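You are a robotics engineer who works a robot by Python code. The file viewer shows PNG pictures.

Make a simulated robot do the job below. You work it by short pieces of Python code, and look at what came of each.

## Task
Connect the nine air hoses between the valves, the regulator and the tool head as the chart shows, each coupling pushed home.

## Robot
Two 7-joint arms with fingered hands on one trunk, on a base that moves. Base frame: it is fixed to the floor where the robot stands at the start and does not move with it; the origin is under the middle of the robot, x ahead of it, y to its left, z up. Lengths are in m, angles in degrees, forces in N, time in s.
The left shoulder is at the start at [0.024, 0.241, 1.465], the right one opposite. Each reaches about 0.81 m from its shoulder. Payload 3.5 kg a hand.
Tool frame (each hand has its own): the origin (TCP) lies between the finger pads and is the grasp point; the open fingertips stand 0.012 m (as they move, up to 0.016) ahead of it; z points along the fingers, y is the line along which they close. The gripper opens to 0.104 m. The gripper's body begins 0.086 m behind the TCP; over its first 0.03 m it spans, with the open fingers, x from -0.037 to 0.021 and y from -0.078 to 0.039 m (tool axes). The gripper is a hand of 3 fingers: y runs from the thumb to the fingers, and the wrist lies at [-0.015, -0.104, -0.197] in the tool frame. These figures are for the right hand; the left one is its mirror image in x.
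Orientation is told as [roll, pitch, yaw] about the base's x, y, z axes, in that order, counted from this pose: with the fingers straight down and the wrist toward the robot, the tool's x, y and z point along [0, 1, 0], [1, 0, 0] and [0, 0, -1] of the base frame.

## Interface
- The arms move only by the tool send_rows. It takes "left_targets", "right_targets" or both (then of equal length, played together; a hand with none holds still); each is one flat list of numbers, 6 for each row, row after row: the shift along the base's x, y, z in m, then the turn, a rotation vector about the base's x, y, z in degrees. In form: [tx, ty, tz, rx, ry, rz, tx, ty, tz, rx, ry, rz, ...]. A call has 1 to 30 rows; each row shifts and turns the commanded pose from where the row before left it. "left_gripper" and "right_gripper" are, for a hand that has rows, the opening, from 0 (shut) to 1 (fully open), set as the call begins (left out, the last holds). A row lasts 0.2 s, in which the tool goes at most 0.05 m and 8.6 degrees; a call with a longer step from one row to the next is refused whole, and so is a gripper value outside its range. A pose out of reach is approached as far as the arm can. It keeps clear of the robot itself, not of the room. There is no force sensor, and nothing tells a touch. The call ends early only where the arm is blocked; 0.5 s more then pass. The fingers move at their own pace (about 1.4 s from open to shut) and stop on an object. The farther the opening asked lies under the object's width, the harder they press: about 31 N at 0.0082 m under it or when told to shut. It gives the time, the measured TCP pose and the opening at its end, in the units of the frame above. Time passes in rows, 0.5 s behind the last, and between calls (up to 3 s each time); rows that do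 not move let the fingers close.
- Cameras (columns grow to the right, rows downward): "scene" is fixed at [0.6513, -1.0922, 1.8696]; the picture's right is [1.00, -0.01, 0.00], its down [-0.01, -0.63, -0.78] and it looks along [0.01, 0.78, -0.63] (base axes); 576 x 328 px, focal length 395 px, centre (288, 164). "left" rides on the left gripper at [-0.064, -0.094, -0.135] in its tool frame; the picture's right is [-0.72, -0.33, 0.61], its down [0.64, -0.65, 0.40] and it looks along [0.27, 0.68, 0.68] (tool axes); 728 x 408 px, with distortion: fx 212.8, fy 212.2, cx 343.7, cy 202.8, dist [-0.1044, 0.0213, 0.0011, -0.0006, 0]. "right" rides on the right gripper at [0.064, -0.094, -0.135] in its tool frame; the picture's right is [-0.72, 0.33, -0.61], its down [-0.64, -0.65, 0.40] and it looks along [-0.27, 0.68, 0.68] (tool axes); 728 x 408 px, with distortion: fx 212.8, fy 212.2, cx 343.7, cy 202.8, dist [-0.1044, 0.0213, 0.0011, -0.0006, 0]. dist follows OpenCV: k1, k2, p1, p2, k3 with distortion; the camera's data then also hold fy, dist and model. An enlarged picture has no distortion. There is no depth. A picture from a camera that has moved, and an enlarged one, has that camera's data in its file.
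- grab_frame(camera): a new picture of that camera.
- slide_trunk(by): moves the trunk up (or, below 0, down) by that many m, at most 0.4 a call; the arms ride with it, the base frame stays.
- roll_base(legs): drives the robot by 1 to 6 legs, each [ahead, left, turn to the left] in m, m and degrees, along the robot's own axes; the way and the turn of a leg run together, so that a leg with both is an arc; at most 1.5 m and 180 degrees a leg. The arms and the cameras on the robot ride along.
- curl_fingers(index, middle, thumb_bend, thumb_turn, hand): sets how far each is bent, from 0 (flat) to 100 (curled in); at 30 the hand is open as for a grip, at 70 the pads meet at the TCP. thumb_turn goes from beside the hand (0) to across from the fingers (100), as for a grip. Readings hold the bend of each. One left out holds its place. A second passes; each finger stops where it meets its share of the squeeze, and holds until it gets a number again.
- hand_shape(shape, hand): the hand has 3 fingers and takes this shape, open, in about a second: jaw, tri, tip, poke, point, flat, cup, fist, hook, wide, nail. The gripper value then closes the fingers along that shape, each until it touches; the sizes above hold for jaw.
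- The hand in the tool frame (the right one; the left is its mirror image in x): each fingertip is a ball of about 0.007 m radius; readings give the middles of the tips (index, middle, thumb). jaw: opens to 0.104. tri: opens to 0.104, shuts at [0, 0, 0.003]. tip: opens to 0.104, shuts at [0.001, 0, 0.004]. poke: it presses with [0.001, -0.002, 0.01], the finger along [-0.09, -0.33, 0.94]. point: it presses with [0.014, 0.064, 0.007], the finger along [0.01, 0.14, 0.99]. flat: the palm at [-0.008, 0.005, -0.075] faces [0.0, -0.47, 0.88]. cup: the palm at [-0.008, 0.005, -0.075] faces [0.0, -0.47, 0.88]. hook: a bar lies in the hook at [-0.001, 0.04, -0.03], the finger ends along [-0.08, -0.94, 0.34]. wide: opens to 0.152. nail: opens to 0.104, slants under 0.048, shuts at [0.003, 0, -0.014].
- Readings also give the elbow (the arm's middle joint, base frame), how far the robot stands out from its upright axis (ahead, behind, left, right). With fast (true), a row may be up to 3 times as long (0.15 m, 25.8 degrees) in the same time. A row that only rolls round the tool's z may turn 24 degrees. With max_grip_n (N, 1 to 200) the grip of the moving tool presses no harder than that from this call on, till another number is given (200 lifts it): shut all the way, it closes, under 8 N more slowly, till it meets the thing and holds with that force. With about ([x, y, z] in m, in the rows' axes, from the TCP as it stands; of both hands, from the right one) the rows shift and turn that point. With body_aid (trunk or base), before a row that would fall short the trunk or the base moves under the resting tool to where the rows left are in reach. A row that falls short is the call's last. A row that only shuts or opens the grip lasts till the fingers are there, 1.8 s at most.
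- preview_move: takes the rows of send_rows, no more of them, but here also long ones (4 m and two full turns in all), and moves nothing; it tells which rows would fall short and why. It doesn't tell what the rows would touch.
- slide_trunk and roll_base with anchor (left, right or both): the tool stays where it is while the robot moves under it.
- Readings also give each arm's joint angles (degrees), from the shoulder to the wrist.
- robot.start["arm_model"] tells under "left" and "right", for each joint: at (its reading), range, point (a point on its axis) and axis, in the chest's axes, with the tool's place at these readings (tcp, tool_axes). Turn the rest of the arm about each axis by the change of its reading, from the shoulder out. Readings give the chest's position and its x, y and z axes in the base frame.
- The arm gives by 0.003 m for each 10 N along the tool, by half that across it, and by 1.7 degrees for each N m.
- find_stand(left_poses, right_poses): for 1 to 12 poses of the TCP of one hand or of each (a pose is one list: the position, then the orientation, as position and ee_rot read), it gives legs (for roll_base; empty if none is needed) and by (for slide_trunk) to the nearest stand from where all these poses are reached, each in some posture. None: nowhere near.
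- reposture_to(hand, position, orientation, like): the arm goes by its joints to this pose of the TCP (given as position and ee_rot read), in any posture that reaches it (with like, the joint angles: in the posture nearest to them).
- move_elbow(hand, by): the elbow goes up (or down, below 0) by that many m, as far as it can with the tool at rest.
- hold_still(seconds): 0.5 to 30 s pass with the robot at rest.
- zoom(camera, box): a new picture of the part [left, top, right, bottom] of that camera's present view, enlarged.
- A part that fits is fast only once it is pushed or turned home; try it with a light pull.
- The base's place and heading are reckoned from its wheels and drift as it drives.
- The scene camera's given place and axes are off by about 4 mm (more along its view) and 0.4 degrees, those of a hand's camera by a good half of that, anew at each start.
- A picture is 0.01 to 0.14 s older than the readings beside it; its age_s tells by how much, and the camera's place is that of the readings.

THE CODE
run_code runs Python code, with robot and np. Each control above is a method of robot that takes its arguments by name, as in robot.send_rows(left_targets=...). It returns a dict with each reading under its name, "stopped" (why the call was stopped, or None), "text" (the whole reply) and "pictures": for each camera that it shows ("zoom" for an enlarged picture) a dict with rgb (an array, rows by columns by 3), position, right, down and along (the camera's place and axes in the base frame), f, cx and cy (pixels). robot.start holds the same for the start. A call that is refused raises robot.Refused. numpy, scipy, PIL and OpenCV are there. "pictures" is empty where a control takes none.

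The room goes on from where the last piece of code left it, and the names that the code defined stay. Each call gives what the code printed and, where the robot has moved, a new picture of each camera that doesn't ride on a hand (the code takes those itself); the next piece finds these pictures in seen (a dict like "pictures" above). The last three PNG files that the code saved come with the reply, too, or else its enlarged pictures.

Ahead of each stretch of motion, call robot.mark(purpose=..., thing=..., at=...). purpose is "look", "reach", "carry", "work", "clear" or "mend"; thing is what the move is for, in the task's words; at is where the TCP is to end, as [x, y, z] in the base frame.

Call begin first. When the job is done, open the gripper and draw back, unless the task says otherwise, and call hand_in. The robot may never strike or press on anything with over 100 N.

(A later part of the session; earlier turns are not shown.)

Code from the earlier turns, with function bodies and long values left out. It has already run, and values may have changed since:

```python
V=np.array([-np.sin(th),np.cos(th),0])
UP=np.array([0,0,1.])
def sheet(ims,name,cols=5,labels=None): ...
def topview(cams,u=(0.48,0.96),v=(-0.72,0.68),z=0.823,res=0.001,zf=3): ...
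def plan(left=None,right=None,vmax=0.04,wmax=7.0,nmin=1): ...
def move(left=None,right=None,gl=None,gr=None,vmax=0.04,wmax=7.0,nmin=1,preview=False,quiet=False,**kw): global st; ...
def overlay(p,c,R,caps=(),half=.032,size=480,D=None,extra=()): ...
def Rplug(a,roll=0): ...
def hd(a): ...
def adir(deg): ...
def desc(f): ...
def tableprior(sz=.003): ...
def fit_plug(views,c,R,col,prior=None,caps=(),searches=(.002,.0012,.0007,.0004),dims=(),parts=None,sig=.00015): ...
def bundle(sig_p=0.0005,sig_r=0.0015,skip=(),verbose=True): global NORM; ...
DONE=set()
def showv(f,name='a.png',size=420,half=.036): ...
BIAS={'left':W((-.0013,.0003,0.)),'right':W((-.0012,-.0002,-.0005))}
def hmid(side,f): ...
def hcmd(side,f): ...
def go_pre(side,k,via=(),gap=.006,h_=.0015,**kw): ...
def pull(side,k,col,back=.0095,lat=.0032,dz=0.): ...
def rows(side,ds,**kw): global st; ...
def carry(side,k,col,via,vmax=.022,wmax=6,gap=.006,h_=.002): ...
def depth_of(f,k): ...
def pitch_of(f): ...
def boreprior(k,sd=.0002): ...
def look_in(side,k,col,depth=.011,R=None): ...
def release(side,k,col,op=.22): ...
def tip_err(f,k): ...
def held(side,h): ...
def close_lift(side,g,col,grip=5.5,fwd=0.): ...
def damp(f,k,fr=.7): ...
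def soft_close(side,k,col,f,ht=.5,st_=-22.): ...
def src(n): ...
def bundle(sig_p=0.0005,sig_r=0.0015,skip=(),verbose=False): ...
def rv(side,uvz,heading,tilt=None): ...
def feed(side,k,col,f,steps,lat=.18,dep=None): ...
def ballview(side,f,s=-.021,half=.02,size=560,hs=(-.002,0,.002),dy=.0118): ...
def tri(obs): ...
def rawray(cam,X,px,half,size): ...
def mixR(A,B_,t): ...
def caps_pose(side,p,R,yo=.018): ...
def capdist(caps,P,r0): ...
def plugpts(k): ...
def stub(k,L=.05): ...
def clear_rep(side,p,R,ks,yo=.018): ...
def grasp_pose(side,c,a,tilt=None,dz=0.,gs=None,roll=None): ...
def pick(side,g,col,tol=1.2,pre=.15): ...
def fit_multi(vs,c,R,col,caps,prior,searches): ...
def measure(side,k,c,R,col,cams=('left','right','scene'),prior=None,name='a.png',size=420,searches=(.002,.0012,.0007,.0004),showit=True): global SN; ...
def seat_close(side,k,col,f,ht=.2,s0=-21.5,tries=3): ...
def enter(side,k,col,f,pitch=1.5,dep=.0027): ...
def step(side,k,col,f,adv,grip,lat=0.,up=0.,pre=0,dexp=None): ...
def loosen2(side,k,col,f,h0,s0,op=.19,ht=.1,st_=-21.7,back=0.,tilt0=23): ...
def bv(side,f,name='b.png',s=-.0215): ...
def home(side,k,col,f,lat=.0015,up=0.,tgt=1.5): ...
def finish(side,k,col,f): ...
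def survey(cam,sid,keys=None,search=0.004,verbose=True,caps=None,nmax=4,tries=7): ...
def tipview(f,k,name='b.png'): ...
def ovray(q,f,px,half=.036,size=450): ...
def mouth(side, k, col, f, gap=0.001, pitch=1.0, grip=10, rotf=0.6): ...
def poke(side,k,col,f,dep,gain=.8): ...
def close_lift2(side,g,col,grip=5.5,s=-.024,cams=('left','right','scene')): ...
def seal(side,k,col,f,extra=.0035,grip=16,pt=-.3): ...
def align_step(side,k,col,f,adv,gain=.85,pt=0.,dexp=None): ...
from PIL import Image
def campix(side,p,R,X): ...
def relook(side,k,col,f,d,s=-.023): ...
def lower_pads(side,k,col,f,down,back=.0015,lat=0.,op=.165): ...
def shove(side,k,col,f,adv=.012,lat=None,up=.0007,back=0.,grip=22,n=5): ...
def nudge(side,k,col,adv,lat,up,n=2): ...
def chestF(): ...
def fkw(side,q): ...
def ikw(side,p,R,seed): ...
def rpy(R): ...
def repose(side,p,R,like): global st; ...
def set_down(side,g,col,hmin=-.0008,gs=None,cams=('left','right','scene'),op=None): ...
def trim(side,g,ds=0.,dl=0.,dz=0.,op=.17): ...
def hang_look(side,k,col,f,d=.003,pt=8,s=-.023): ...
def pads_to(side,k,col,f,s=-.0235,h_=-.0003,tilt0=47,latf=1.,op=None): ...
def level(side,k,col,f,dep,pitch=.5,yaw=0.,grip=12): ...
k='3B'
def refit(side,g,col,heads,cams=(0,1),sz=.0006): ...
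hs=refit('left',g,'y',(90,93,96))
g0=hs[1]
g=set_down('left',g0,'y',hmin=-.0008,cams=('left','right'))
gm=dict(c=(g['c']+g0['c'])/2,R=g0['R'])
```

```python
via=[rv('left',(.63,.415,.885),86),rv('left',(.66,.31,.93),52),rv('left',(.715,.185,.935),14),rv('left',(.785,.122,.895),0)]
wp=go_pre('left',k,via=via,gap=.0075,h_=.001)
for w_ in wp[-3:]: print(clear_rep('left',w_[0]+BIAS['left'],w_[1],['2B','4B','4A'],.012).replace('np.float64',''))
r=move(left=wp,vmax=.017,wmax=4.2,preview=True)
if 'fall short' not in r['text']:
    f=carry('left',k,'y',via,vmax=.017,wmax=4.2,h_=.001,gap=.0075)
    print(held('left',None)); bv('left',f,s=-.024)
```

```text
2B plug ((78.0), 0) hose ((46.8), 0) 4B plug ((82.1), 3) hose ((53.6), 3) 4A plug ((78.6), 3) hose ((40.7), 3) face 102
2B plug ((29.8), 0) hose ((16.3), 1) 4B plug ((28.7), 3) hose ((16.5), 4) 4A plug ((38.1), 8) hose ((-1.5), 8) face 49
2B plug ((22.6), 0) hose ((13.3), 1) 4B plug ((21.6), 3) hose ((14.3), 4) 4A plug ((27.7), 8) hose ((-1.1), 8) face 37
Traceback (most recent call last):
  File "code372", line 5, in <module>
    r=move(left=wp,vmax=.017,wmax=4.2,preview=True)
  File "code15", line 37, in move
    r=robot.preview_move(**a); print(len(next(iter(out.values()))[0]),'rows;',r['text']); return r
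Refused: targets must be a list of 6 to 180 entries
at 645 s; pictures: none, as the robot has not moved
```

```python
via=[rv('left',(.63,.415,.88),85),rv('left',(.66,.31,.925),52),rv('left',(.715,.19,.93),15),rv('left',(.785,.124,.89),0)]
wp=go_pre('left',k,via=via,gap=.0075,h_=.001)
for vm,wm in ((.018,4.2),(.019,4.4),(.02,4.6),(.022,5)):
    n_=len(plan(left=wp,vmax=vm,wmax=wm)['left'][0])
    if n_<=30: break
print(vm,wm,n_)
r=move(left=wp,vmax=vm,wmax=wm,preview=True)
if 'fall short' not in r['text']:
    f=carry('left',k,'y',via,vmax=vm,wmax=wm,h_=.001,gap=.0075)
    print(held('left',None)); bv('left',f,s=-.024)
```

```text
0.018 4.2 29
29 rows; every row is in reach
left fingertips at the last pose, as now bent (base frame): [[0.782, 0.352, 0.86], [0.738, 0.353, 0.902], [0.775, 0.375, 0.861]]
l T [0.8486 0.1158 0.8638] err mm [-1.6  1.   0.4] deg [ 0.1  -0.1  -0.07] gap 0.0085 idx [-0.4 11.   3.3] thb [ -0.5 -13.4   2.8] elb [0.51 0.36 1.14] q [ 44  36 -80  74   4   1 -15]
3B: tip gap 6.6 lateral 1.02 up -1.53 (sd 0.39 0.18) yaw 1.1 pitch -0.8 n [(47, 19), (58, 34), (66, 42)]
[-24.5  -0.6   3. ] [-24.9  -0.3   2. ]
nail offset (x,z) 0.4 0.0 score 273 -> pad s -24.6 h 2.7
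tips apart 24.4
True
dy 12.2
at 652 s; pictures: scene, a.png, b.png
```

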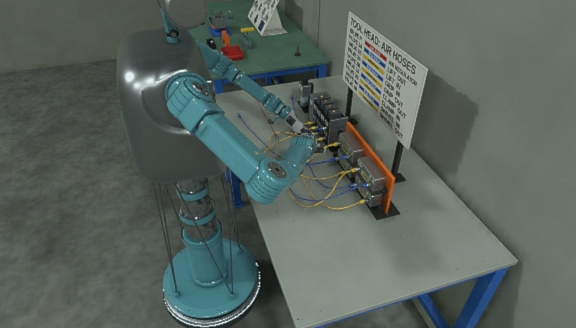

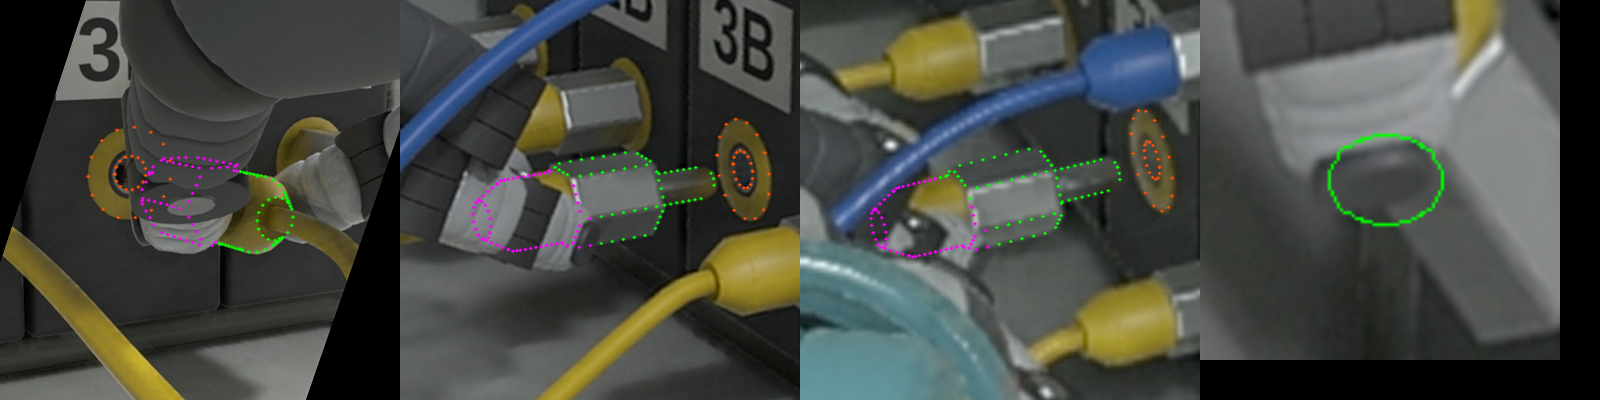

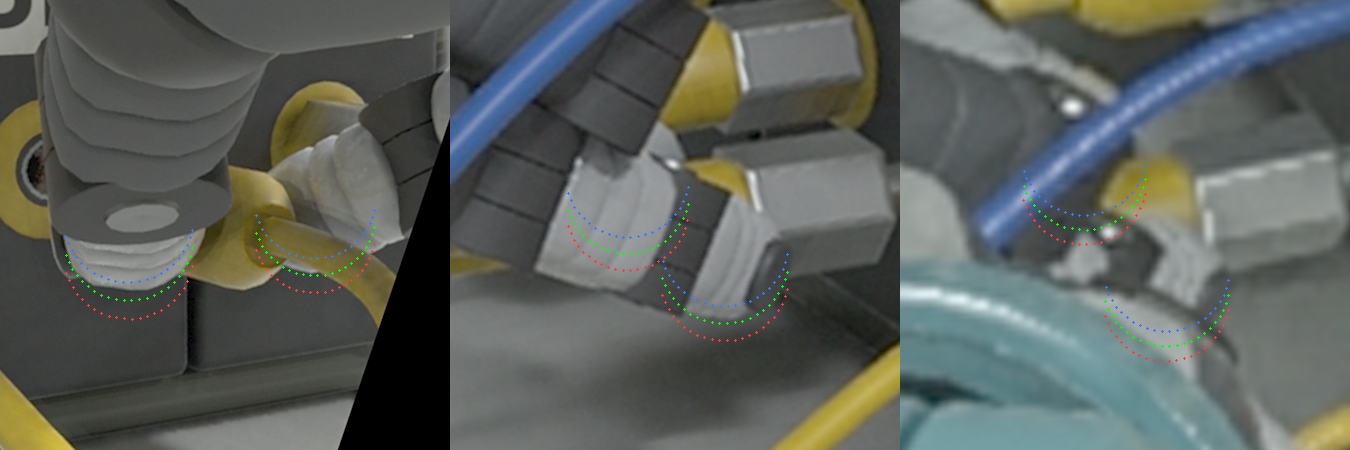

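```python
f=mouth('left',k,'y',f,gap=.001,pitch=0.3,grip=9); print(held('left',None))
```

```text
l T [0.8525 0.1161 0.8637] err mm [-3.2  1.9 -0.7] deg [-0.21  0.09  0.07] gap 0.0095 idx [-0.4 11.   3.3] thb [ -0.5 -13.4   2.8] elb [0.51 0.36 1.14] q [ 44  35 -80  72   4   2 -15]
3B: tip gap 1.4 lateral 0.22 up 0.77 (sd 0.35 0.17) yaw 0.5 pitch 0.1 n [(40, 19), (67, 35), (74, 40)]
[-26.3   0.4   0.3] [-24.6  -0.5   1.3]
nail offset (x,z) 3.6 1.0 score 275 -> pad s -23.2 h 3.1
dy 12.2
tips apart 24.4
True
at 653 s; pictures: scene, a.png, b.png
```

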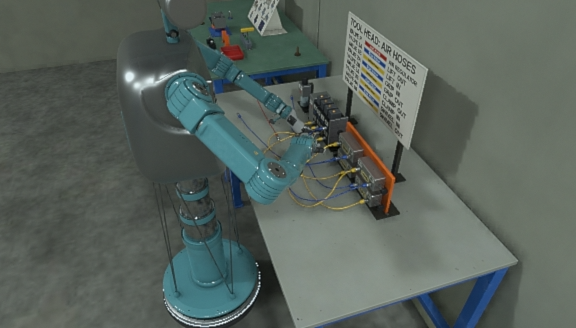

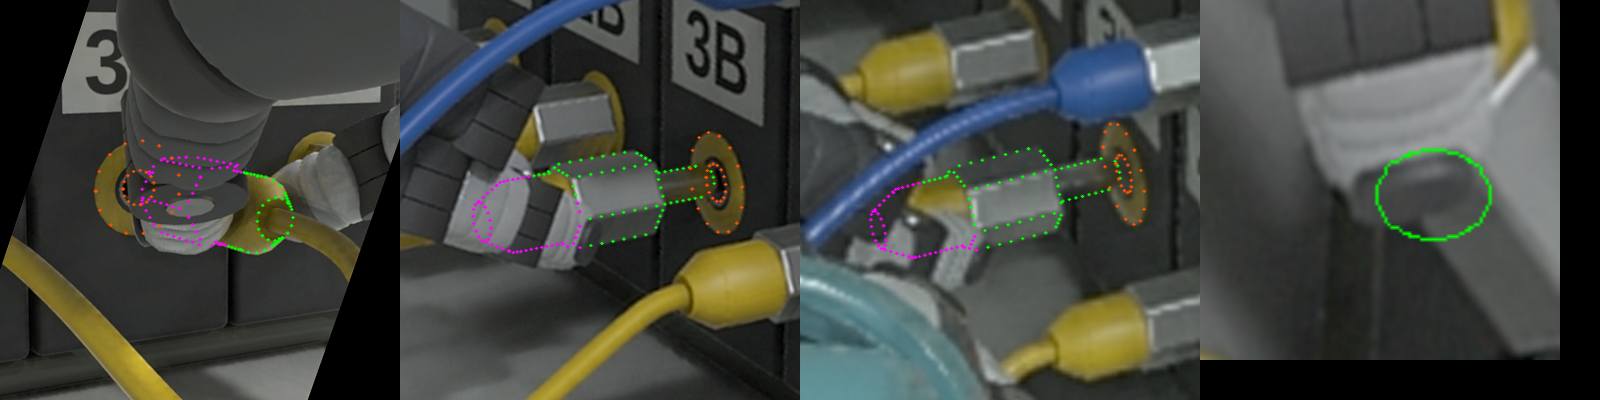

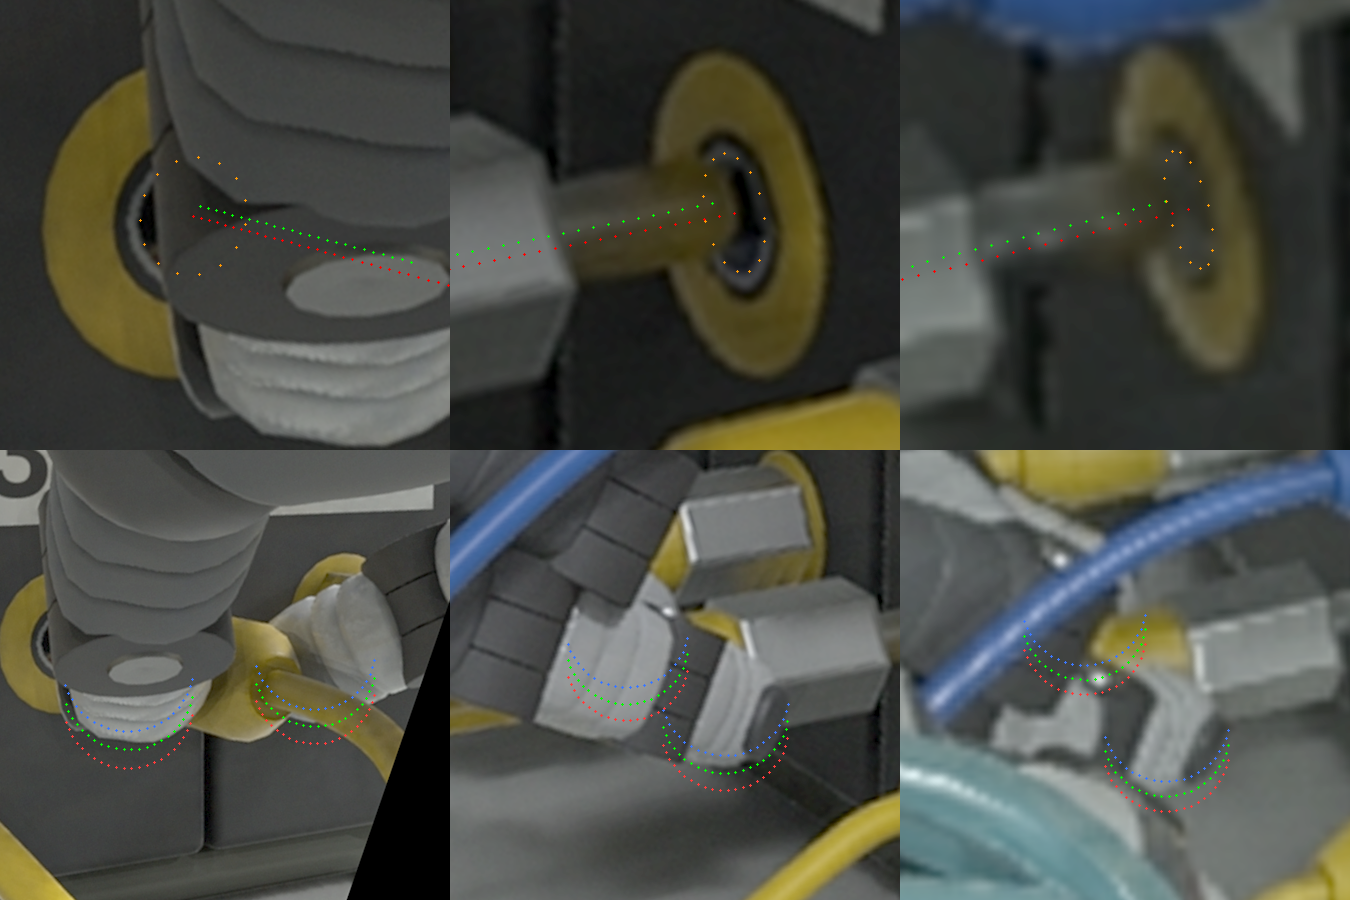

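```python
def enter(side,k,col,f,gain=.7,pt=.2):
    f=poke(side,k,col,f,.0018,gain=gain); e=tip_err(f,k); y_=((hd(f['R'][:,0])-hd(NORM)+180)%360-180)
    if e[0]<-1.0 and np.hypot(e[1],e[2])<.7 and abs(pitch_of(f))<2 and abs(y_)<2.5: f=seal(side,k,col,f,pt=pt)
    else: print('not sealed')
    return f
f=enter('left',k,'y',f)
```

```text
l T [0.8574 0.1163 0.8636] err mm [-1.4  2.2 -0.3] deg [-0.21  0.09  0.07] gap 0.0095 idx [-0.4 11.   3.3] thb [ -0.5 -13.4   2.8] elb [0.51 0.36 1.14] q [ 45  35 -80  71   4   3 -15]
3B: tip gap -2.2 lateral 0.85 up -0.49 (sd 0.34 0.16) yaw 1.3 pitch -0.2 n [(45, 18), (61, 38), (70, 36)]
[-24.    1.7   2.3] [-25.   -0.7   1.9]
nail offset (x,z) 2.0 0.2 score 284 -> pad s -23.7 h 3.2
dy 12.2
tips apart 24.4
True
not sealed
at 654 s; pictures: scene, a.png, b.png
```

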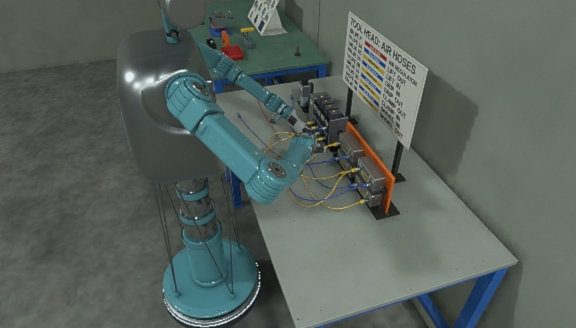

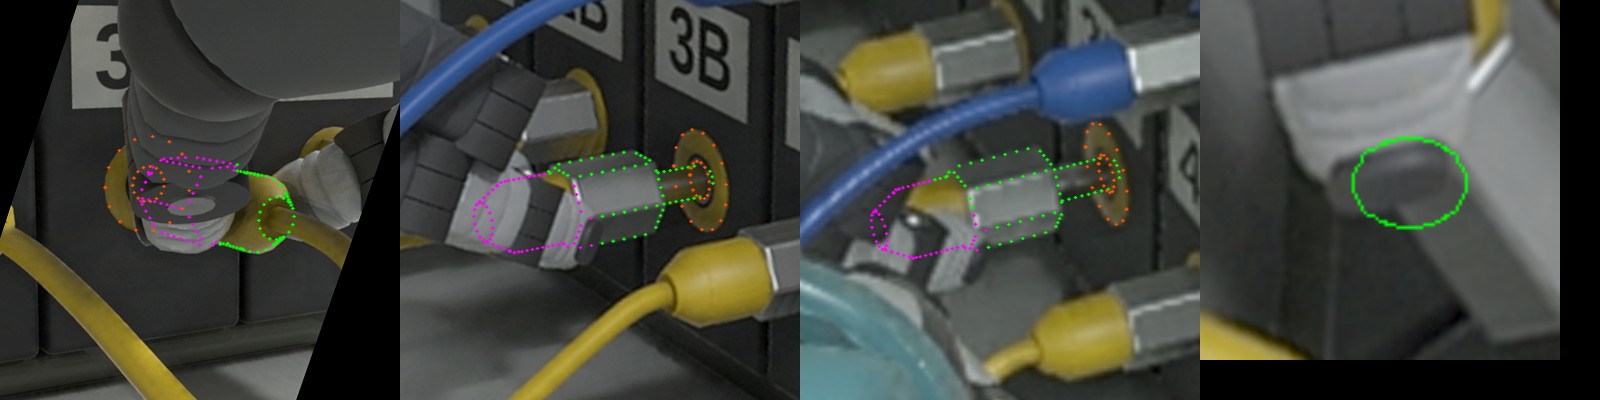

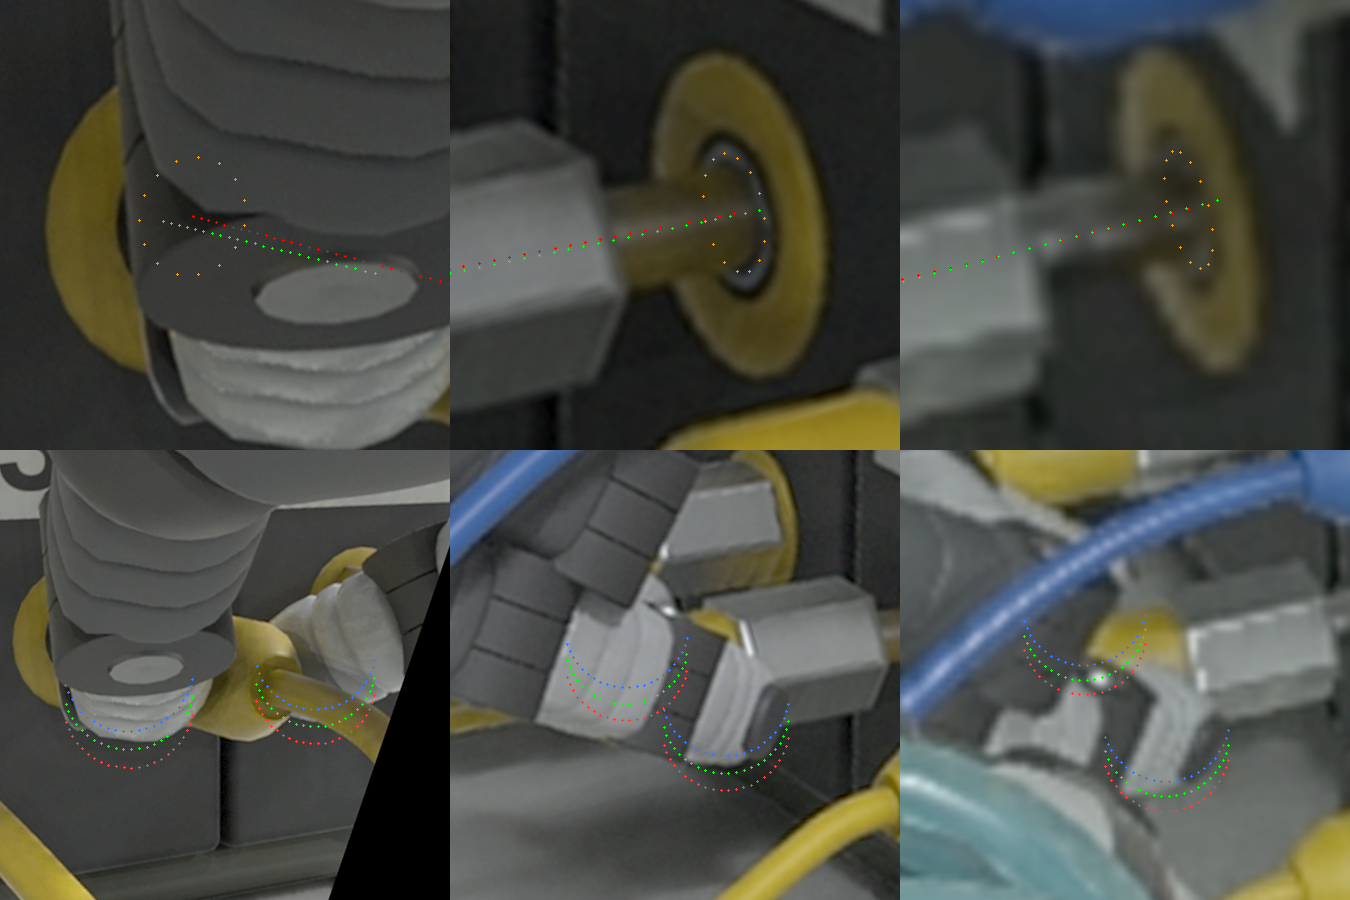

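```python
d=(NORM*.0058+V*.0005)/3
rows('left',[np.zeros(3),d,d,d],left_gripper=0.,max_grip_n=16)
f=relook('left',k,'y',f,.0065)
```

```text
l T [0.8612 0.1146 0.8621] err mm [-3.4  0.  -1.8] deg [-0.31  0.09  0.07] gap 0.0078 idx [-1.1  9.9  3.8] thb [ -0.3 -11.5   2.4] elb [0.52 0.36 1.14] q [ 46  34 -80  70   4   4 -15]
3B: tip gap -4.5 lateral -0.11 up 0.02 (sd 0.18 0.11) yaw 0.8 pitch 2.9 n [(38, 20), (59, 35), (65, 32)]
[-22.9  -0.2   1.3] [-21.4   0.3   3.3]
nail offset (x,z) 2.2 -0.6 score 259 -> pad s -22.5 h 3.8
dy 11.8
tips apart 21.5
depth 4.5 True
at 655 s; pictures: scene, a.png, b.png
```

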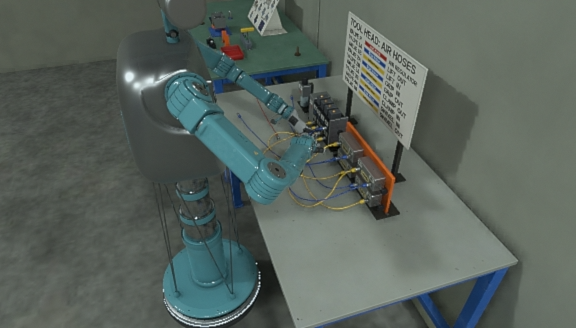

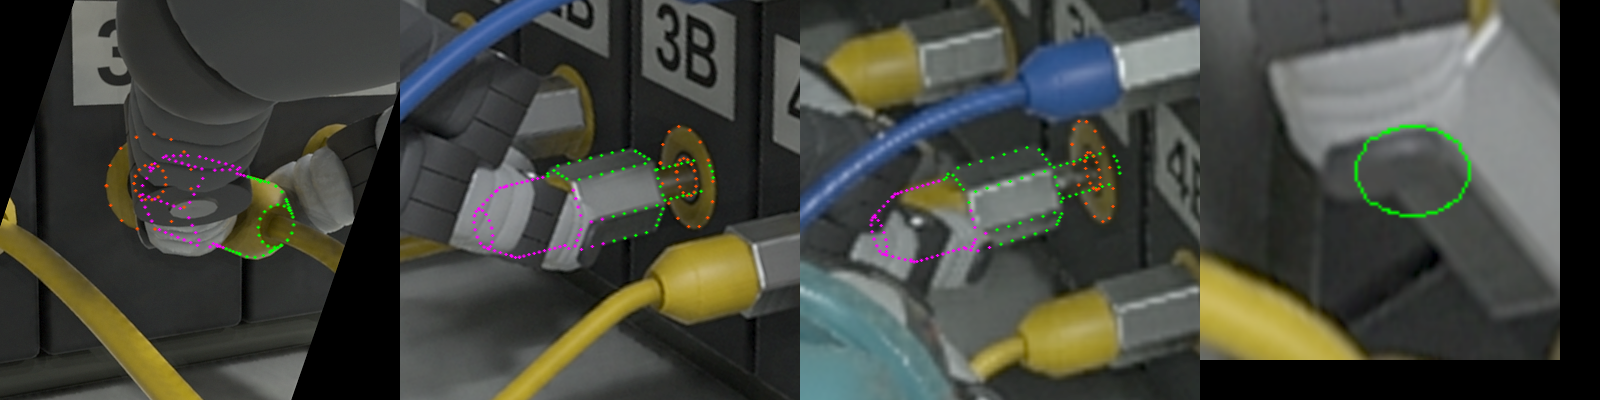

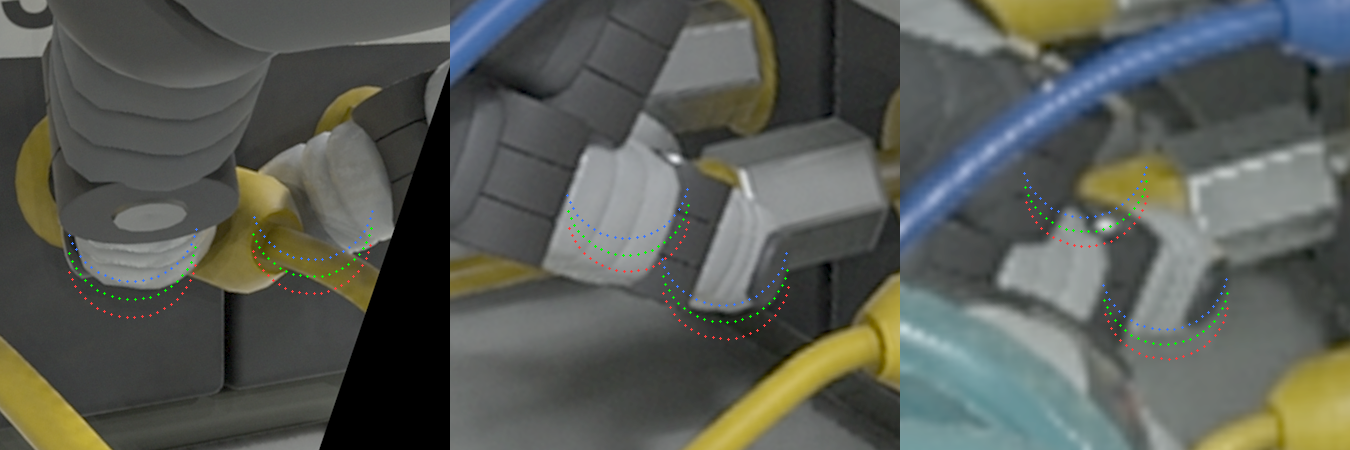

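```python
f=align_step('left',k,'y',f,adv=.0022,gain=.8)
```

```text
up 1.4 lat 0.3
l T [0.8638 0.1169 0.8639] err mm [-3.   1.8 -1.4] deg [-0.01  0.09  0.27] gap 0.0075 idx [-6.5 10.1  4. ] thb [ -0.1 -11.9   2.4] elb [0.52 0.36 1.14] q [ 46  34 -81  69   4   3 -14]
3B: tip gap -6.5 lateral -0.28 up 0.22 (sd 0.18 0.12) yaw -2.4 pitch 2.7 n [(51, 20), (71, 47), (75, 28)]
[-22.2  -0.1   2.5] [-21.1  -0.9   4.4]
nail offset (x,z) -1.2 1.0 score 185 -> pad s -21.6 h 1.4
dy 11.8
tips apart 23.0
depth 6.5 True
at 656 s; pictures: scene, a.png, b.png
```

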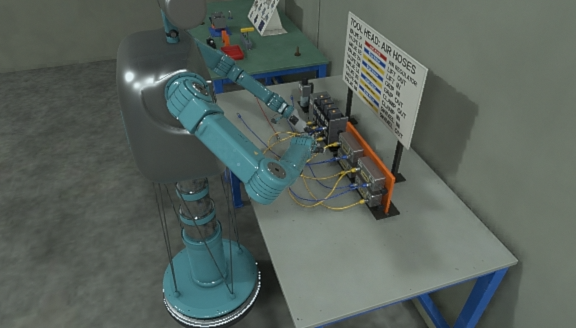

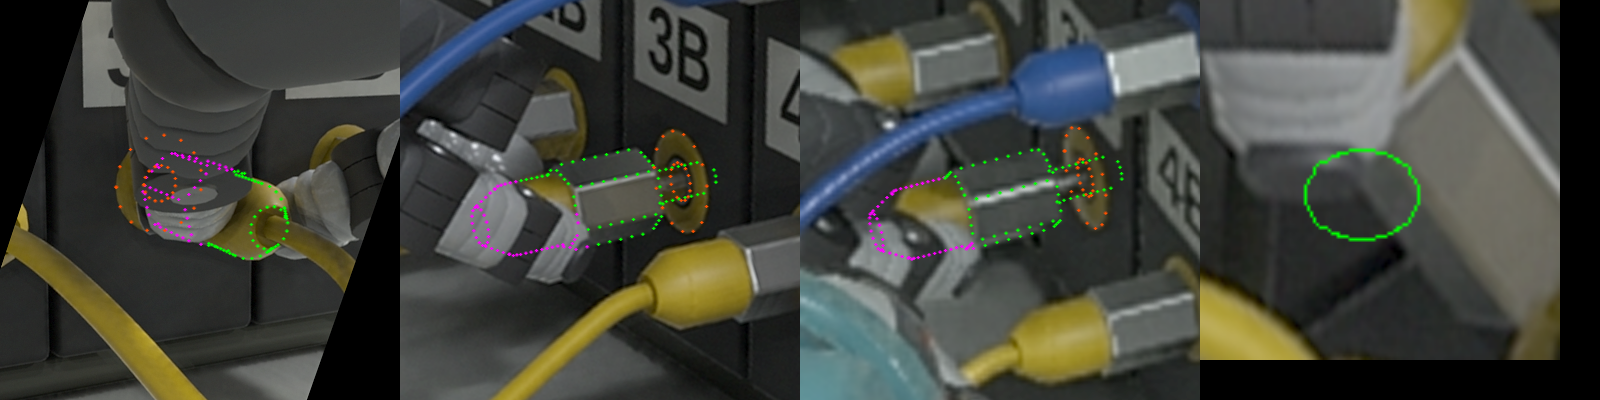

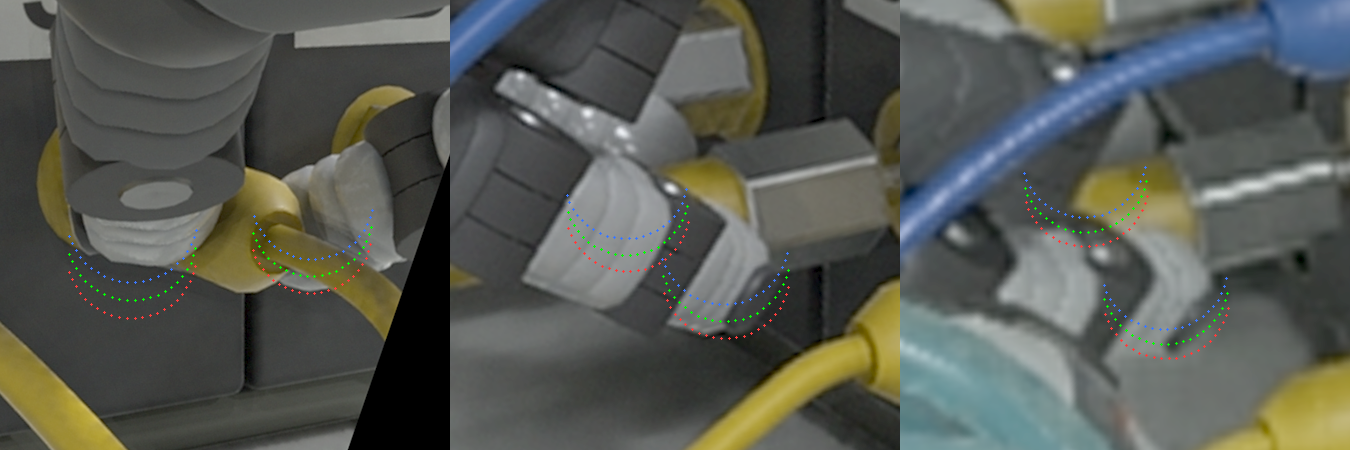

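```python
f=lower_pads('left',k,'y',f,.0042,back=.0015,op=.17)
```

```text
l T [0.8636 0.1169 0.8643] err mm [-1.7  1.8 -1. ] deg [-0.12 -0.01  0.17] gap 0.0073 idx [-6.5 10.1  4. ] thb [ -0.1 -11.9   2.4] elb [0.51 0.36 1.14] q [ 46  34 -81  70   4   3 -14]
l T [0.8636 0.1154 0.8595] err mm [-1.7  0.3 -1.6] deg [-0.22 -0.11  0.17] gap 0.0175 idx [-0.9 16.1  4.5] thb [ -1.2 -17.6   2.3] elb [0.52 0.35 1.14] q [ 46  34 -81  68   4   4 -15]
3B: tip gap -6.7 lateral -0.02 up 0.25 (sd 0.18 0.12) yaw -0.4 pitch 4.2 n [(55, 27), (61, 30), (70, 32)]
[-22.9  -0.7  -0.5] [-23.1   0.    1.2]
nail offset (x,z) 0.0 0.2 score 230 -> pad s -22.7 h -0.5
dy 16.6
tips apart 33.8
depth 6.7 False
at 658 s; pictures: scene, a.png, b.png
```

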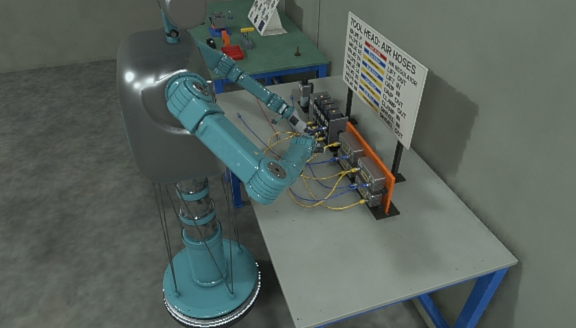

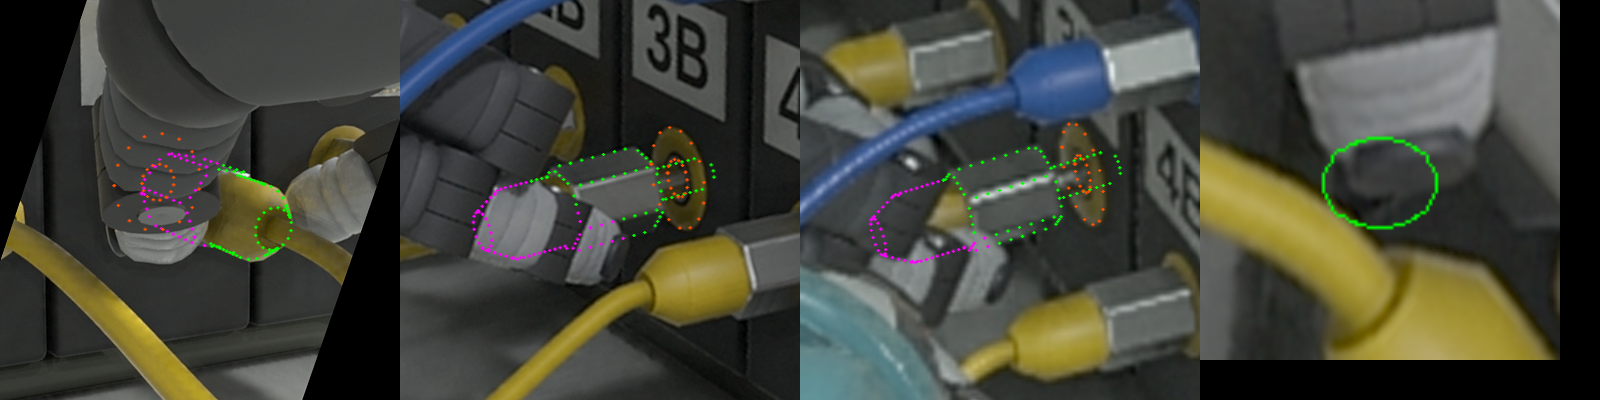

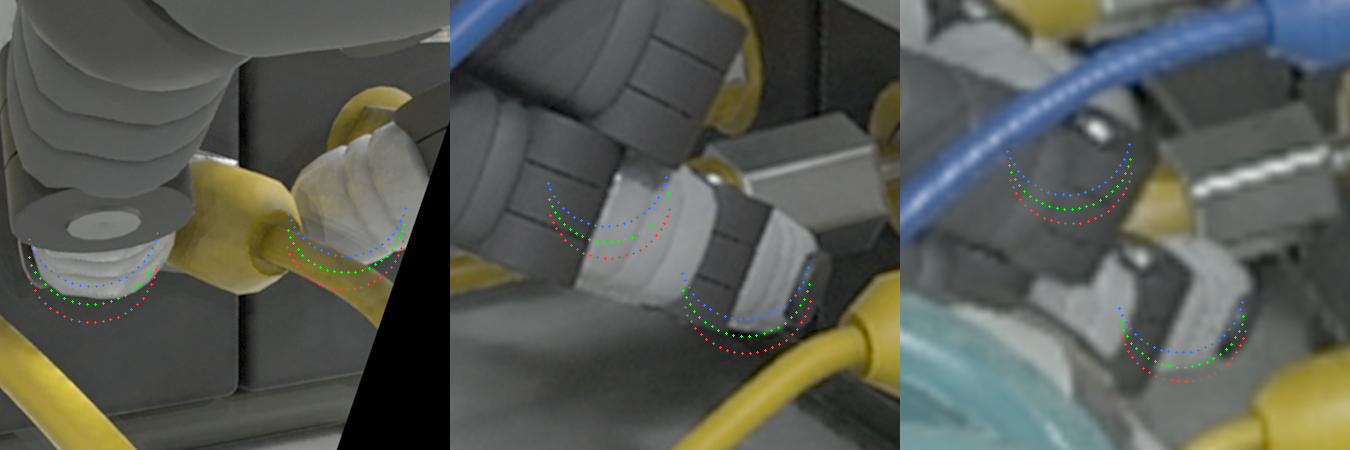

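```python
def shove(side,k,col,f,adv=.012,lat=None,up=.0007,sag=0.,grip=22,n=5):
    m=1 if side=='right' else -1; lat=(.003 if side=='right' else .0015) if lat is None else lat
    rows(side,[np.zeros(3),UP*up]+[(NORM*adv-V*m*lat+UP*sag)/n]*n,**{side+'_gripper':0.},max_grip_n=grip)
    f=look_in(side,k,col,.012); bv(side,f,s=-.022); print('depth %.1f'%(depth_of(f,k)*1000),held(side,None),'cmd+depth %.1f'%(hcmd(side,f)[0]+depth_of(f,k)*1000)); return f
f=shove('left',k,'y',f,adv=.0135,lat=.0025,up=.002,sag=.001)
```

```text
l T [0.8682 0.116  0.8624] err mm [-10.6  -1.5  -1.7] deg [-0.41  0.39 -0.13] gap 0.007 idx [-2.2 10.3  4. ] thb [ -1.5 -11.7   2.6] elb [0.52 0.35 1.14] q [ 48  33 -83  66   5   6 -13]
3B: tip gap -9.6 lateral -0.16 up 0.39 (sd 0.29 0.17) yaw -2.3 pitch 1.6 n [(35, 19), (58, 34), (61, 20)]
[-21.2  -0.8   0.7] [-12.4   1.9   2.1]
nail offset (x,z) 1.2 -0.8 score 237 -> pad s -20.4 h 2.1
dy 11.8
tips apart 22.1
depth 9.6 True cmd+depth -2.8
at 660 s; pictures: scene, a.png, b.png
```

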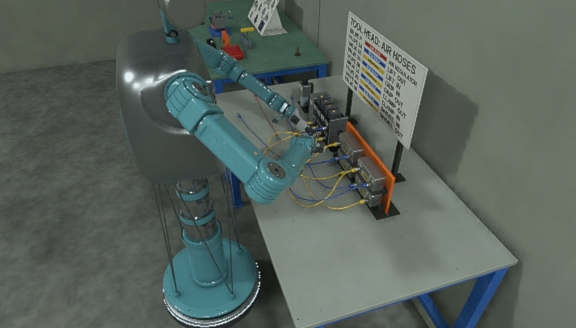

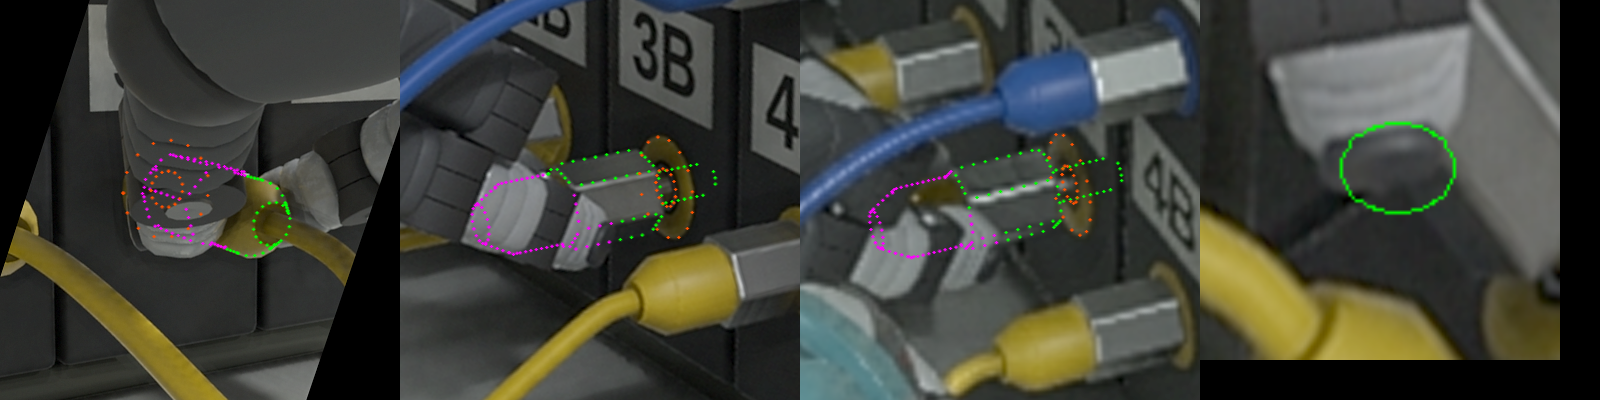

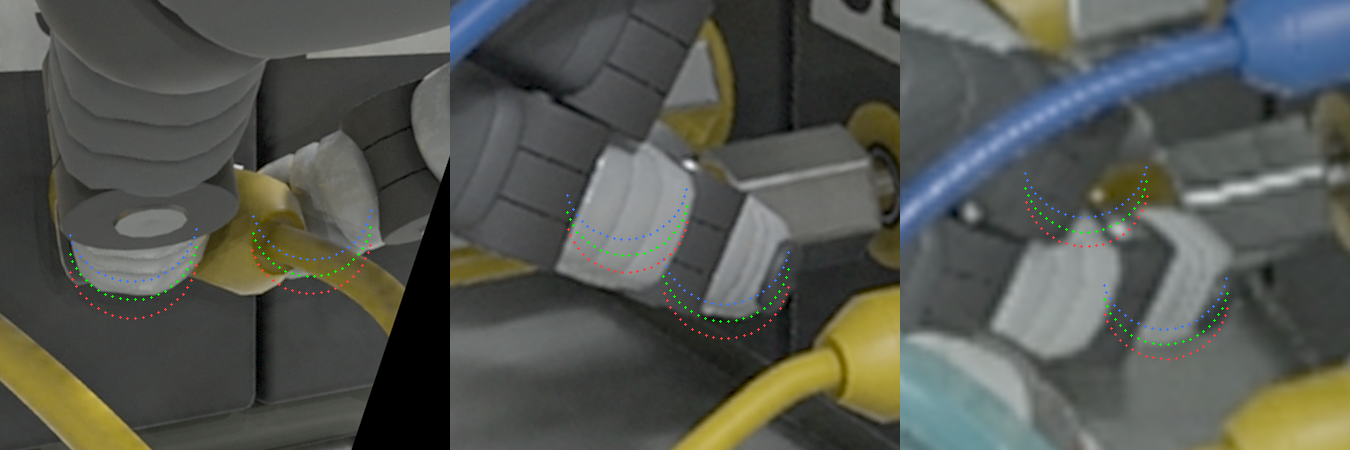

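```python
f=nudge('left',k,'y',.0028,-.0012,.0008)
```

```text
l T [0.8728 0.1158 0.8622] err mm [-8.9 -0.5 -2.7] deg [-0.31  0.39 -0.03] gap 0.007 idx [-2.2 10.3  4. ] thb [ -1.5 -11.7   2.6] elb [0.52 0.35 1.14] q [ 48  33 -83  66   5   6 -13]
3B: tip gap -13.6 lateral -0.24 up 0.62 (sd 0.32 0.19) yaw -1.4 pitch 2.1 n [(37, 12), (55, 29), (60, 25)]
[-20.6  -1.    0.6] [-13.6   1.1   2.9]
nail offset (x,z) 3.0 2.4 score 251 -> pad s -16.5 h 1.4
dy 11.8
tips apart 22.1
depth 13.6 True cmd+depth 0.0
at 661 s; pictures: scene, a.png, b.png
```

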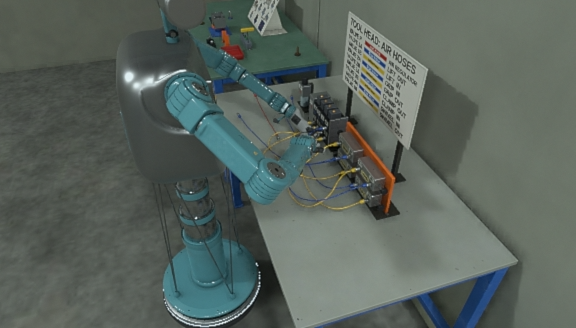

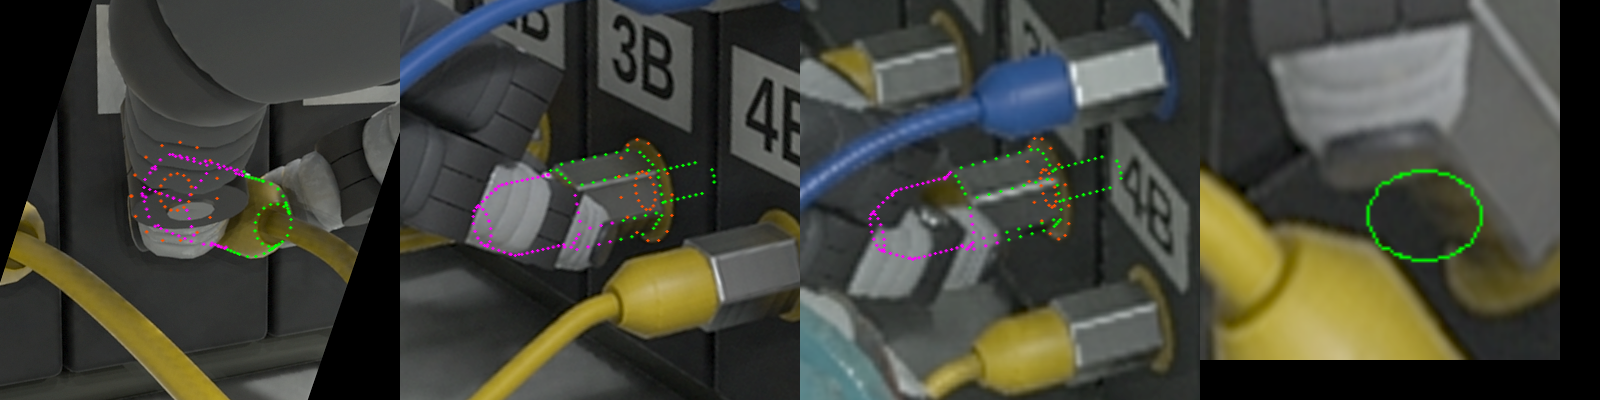

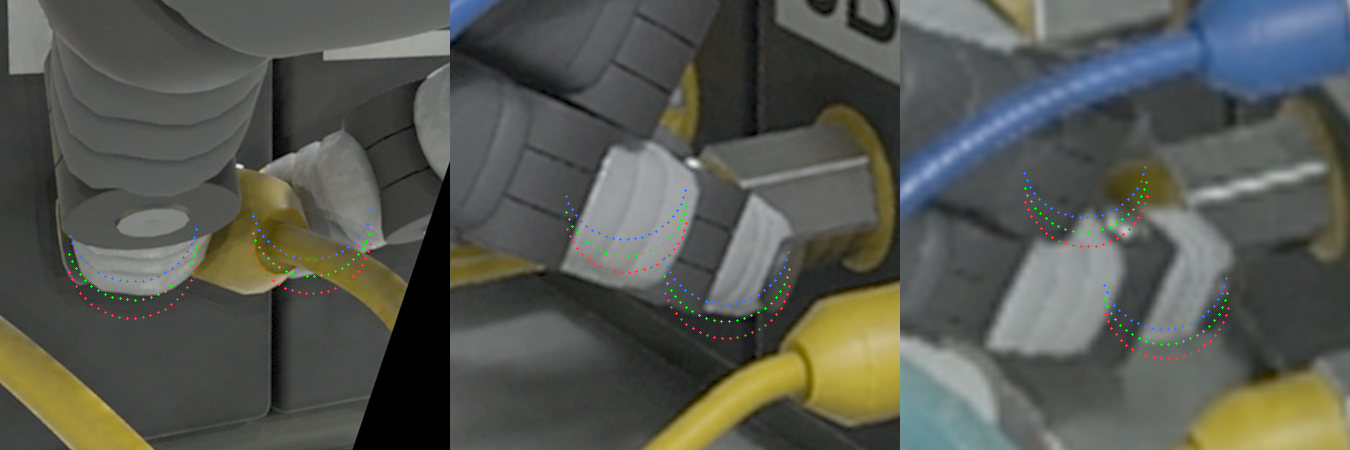

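```python
def finish2(side,k,col,f,op=.19,over=3.8):
    a=hcmd(side,f); b=hmid(side,f); m=1 if side=='right' else -1
    back=(a[0]-b[0]+over)/1000; lat=-a[1]*m/1000*.8; dz=-(a[2]-b[2])/1000*.6+np.radians(pitch_of(f))*.022*.6
    print('back %.1f dz %.1f'%(back*1000,dz*1000))
    f=pull(side,k,col,back=float(np.clip(back,.004,.014)),lat=lat,dz=dz); d=depth_of(f,k)*1000; print('after pull %.1f'%d); bv(side,f,s=-.022)
    if d<12.9: return f,None
    DONE.add(k); return f,release(side,k,col,op=op)
f,w=finish2('left',k,'y',f); print(DONE,w is not None)
tv=topview(['scene'],u=(0.48,0.98),v=(-0.1,0.68),res=.0006,zf=3)
Image.fromarray(tv[0]).save('c.png')
```

```text
back 10.8 dz -0.9
l T [0.8713 0.1165 0.8631] err mm [ 0.5  1.  -0.9] deg [-0.12 -0.01  0.07] gap 0.0063 idx [-1.1 10.1  3.9] thb [ -0.3 -11.8   2.6] elb [0.52 0.35 1.14] q [ 47  33 -82  67   4   5 -14]
3B: tip gap -13.8 lateral 0.14 up 0.38 (sd 0.30 0.17) yaw -0.8 pitch 0.9 n [(44, 24), (57, 33), (63, 27)]
[-22.   -0.    0.5] [-24.6   0.    1.8]
nail offset (x,z) 1.2 -0.2 score 226 -> pad s -21.5 h 2.0
after pull 13.8
dy 11.8
{'CLAMP_IN', 'CLAMP_OUT', '3B', '4B', 'LIFT_OUT', 'GRIP_OUT', '1B', 'LIFT_IN', 'SWIVEL_IN', 'GRIP_IN', '2B', 'SWIVEL_OUT', '4A'} True
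at 663 s; pictures: scene, a.png, b.png, c.png
```

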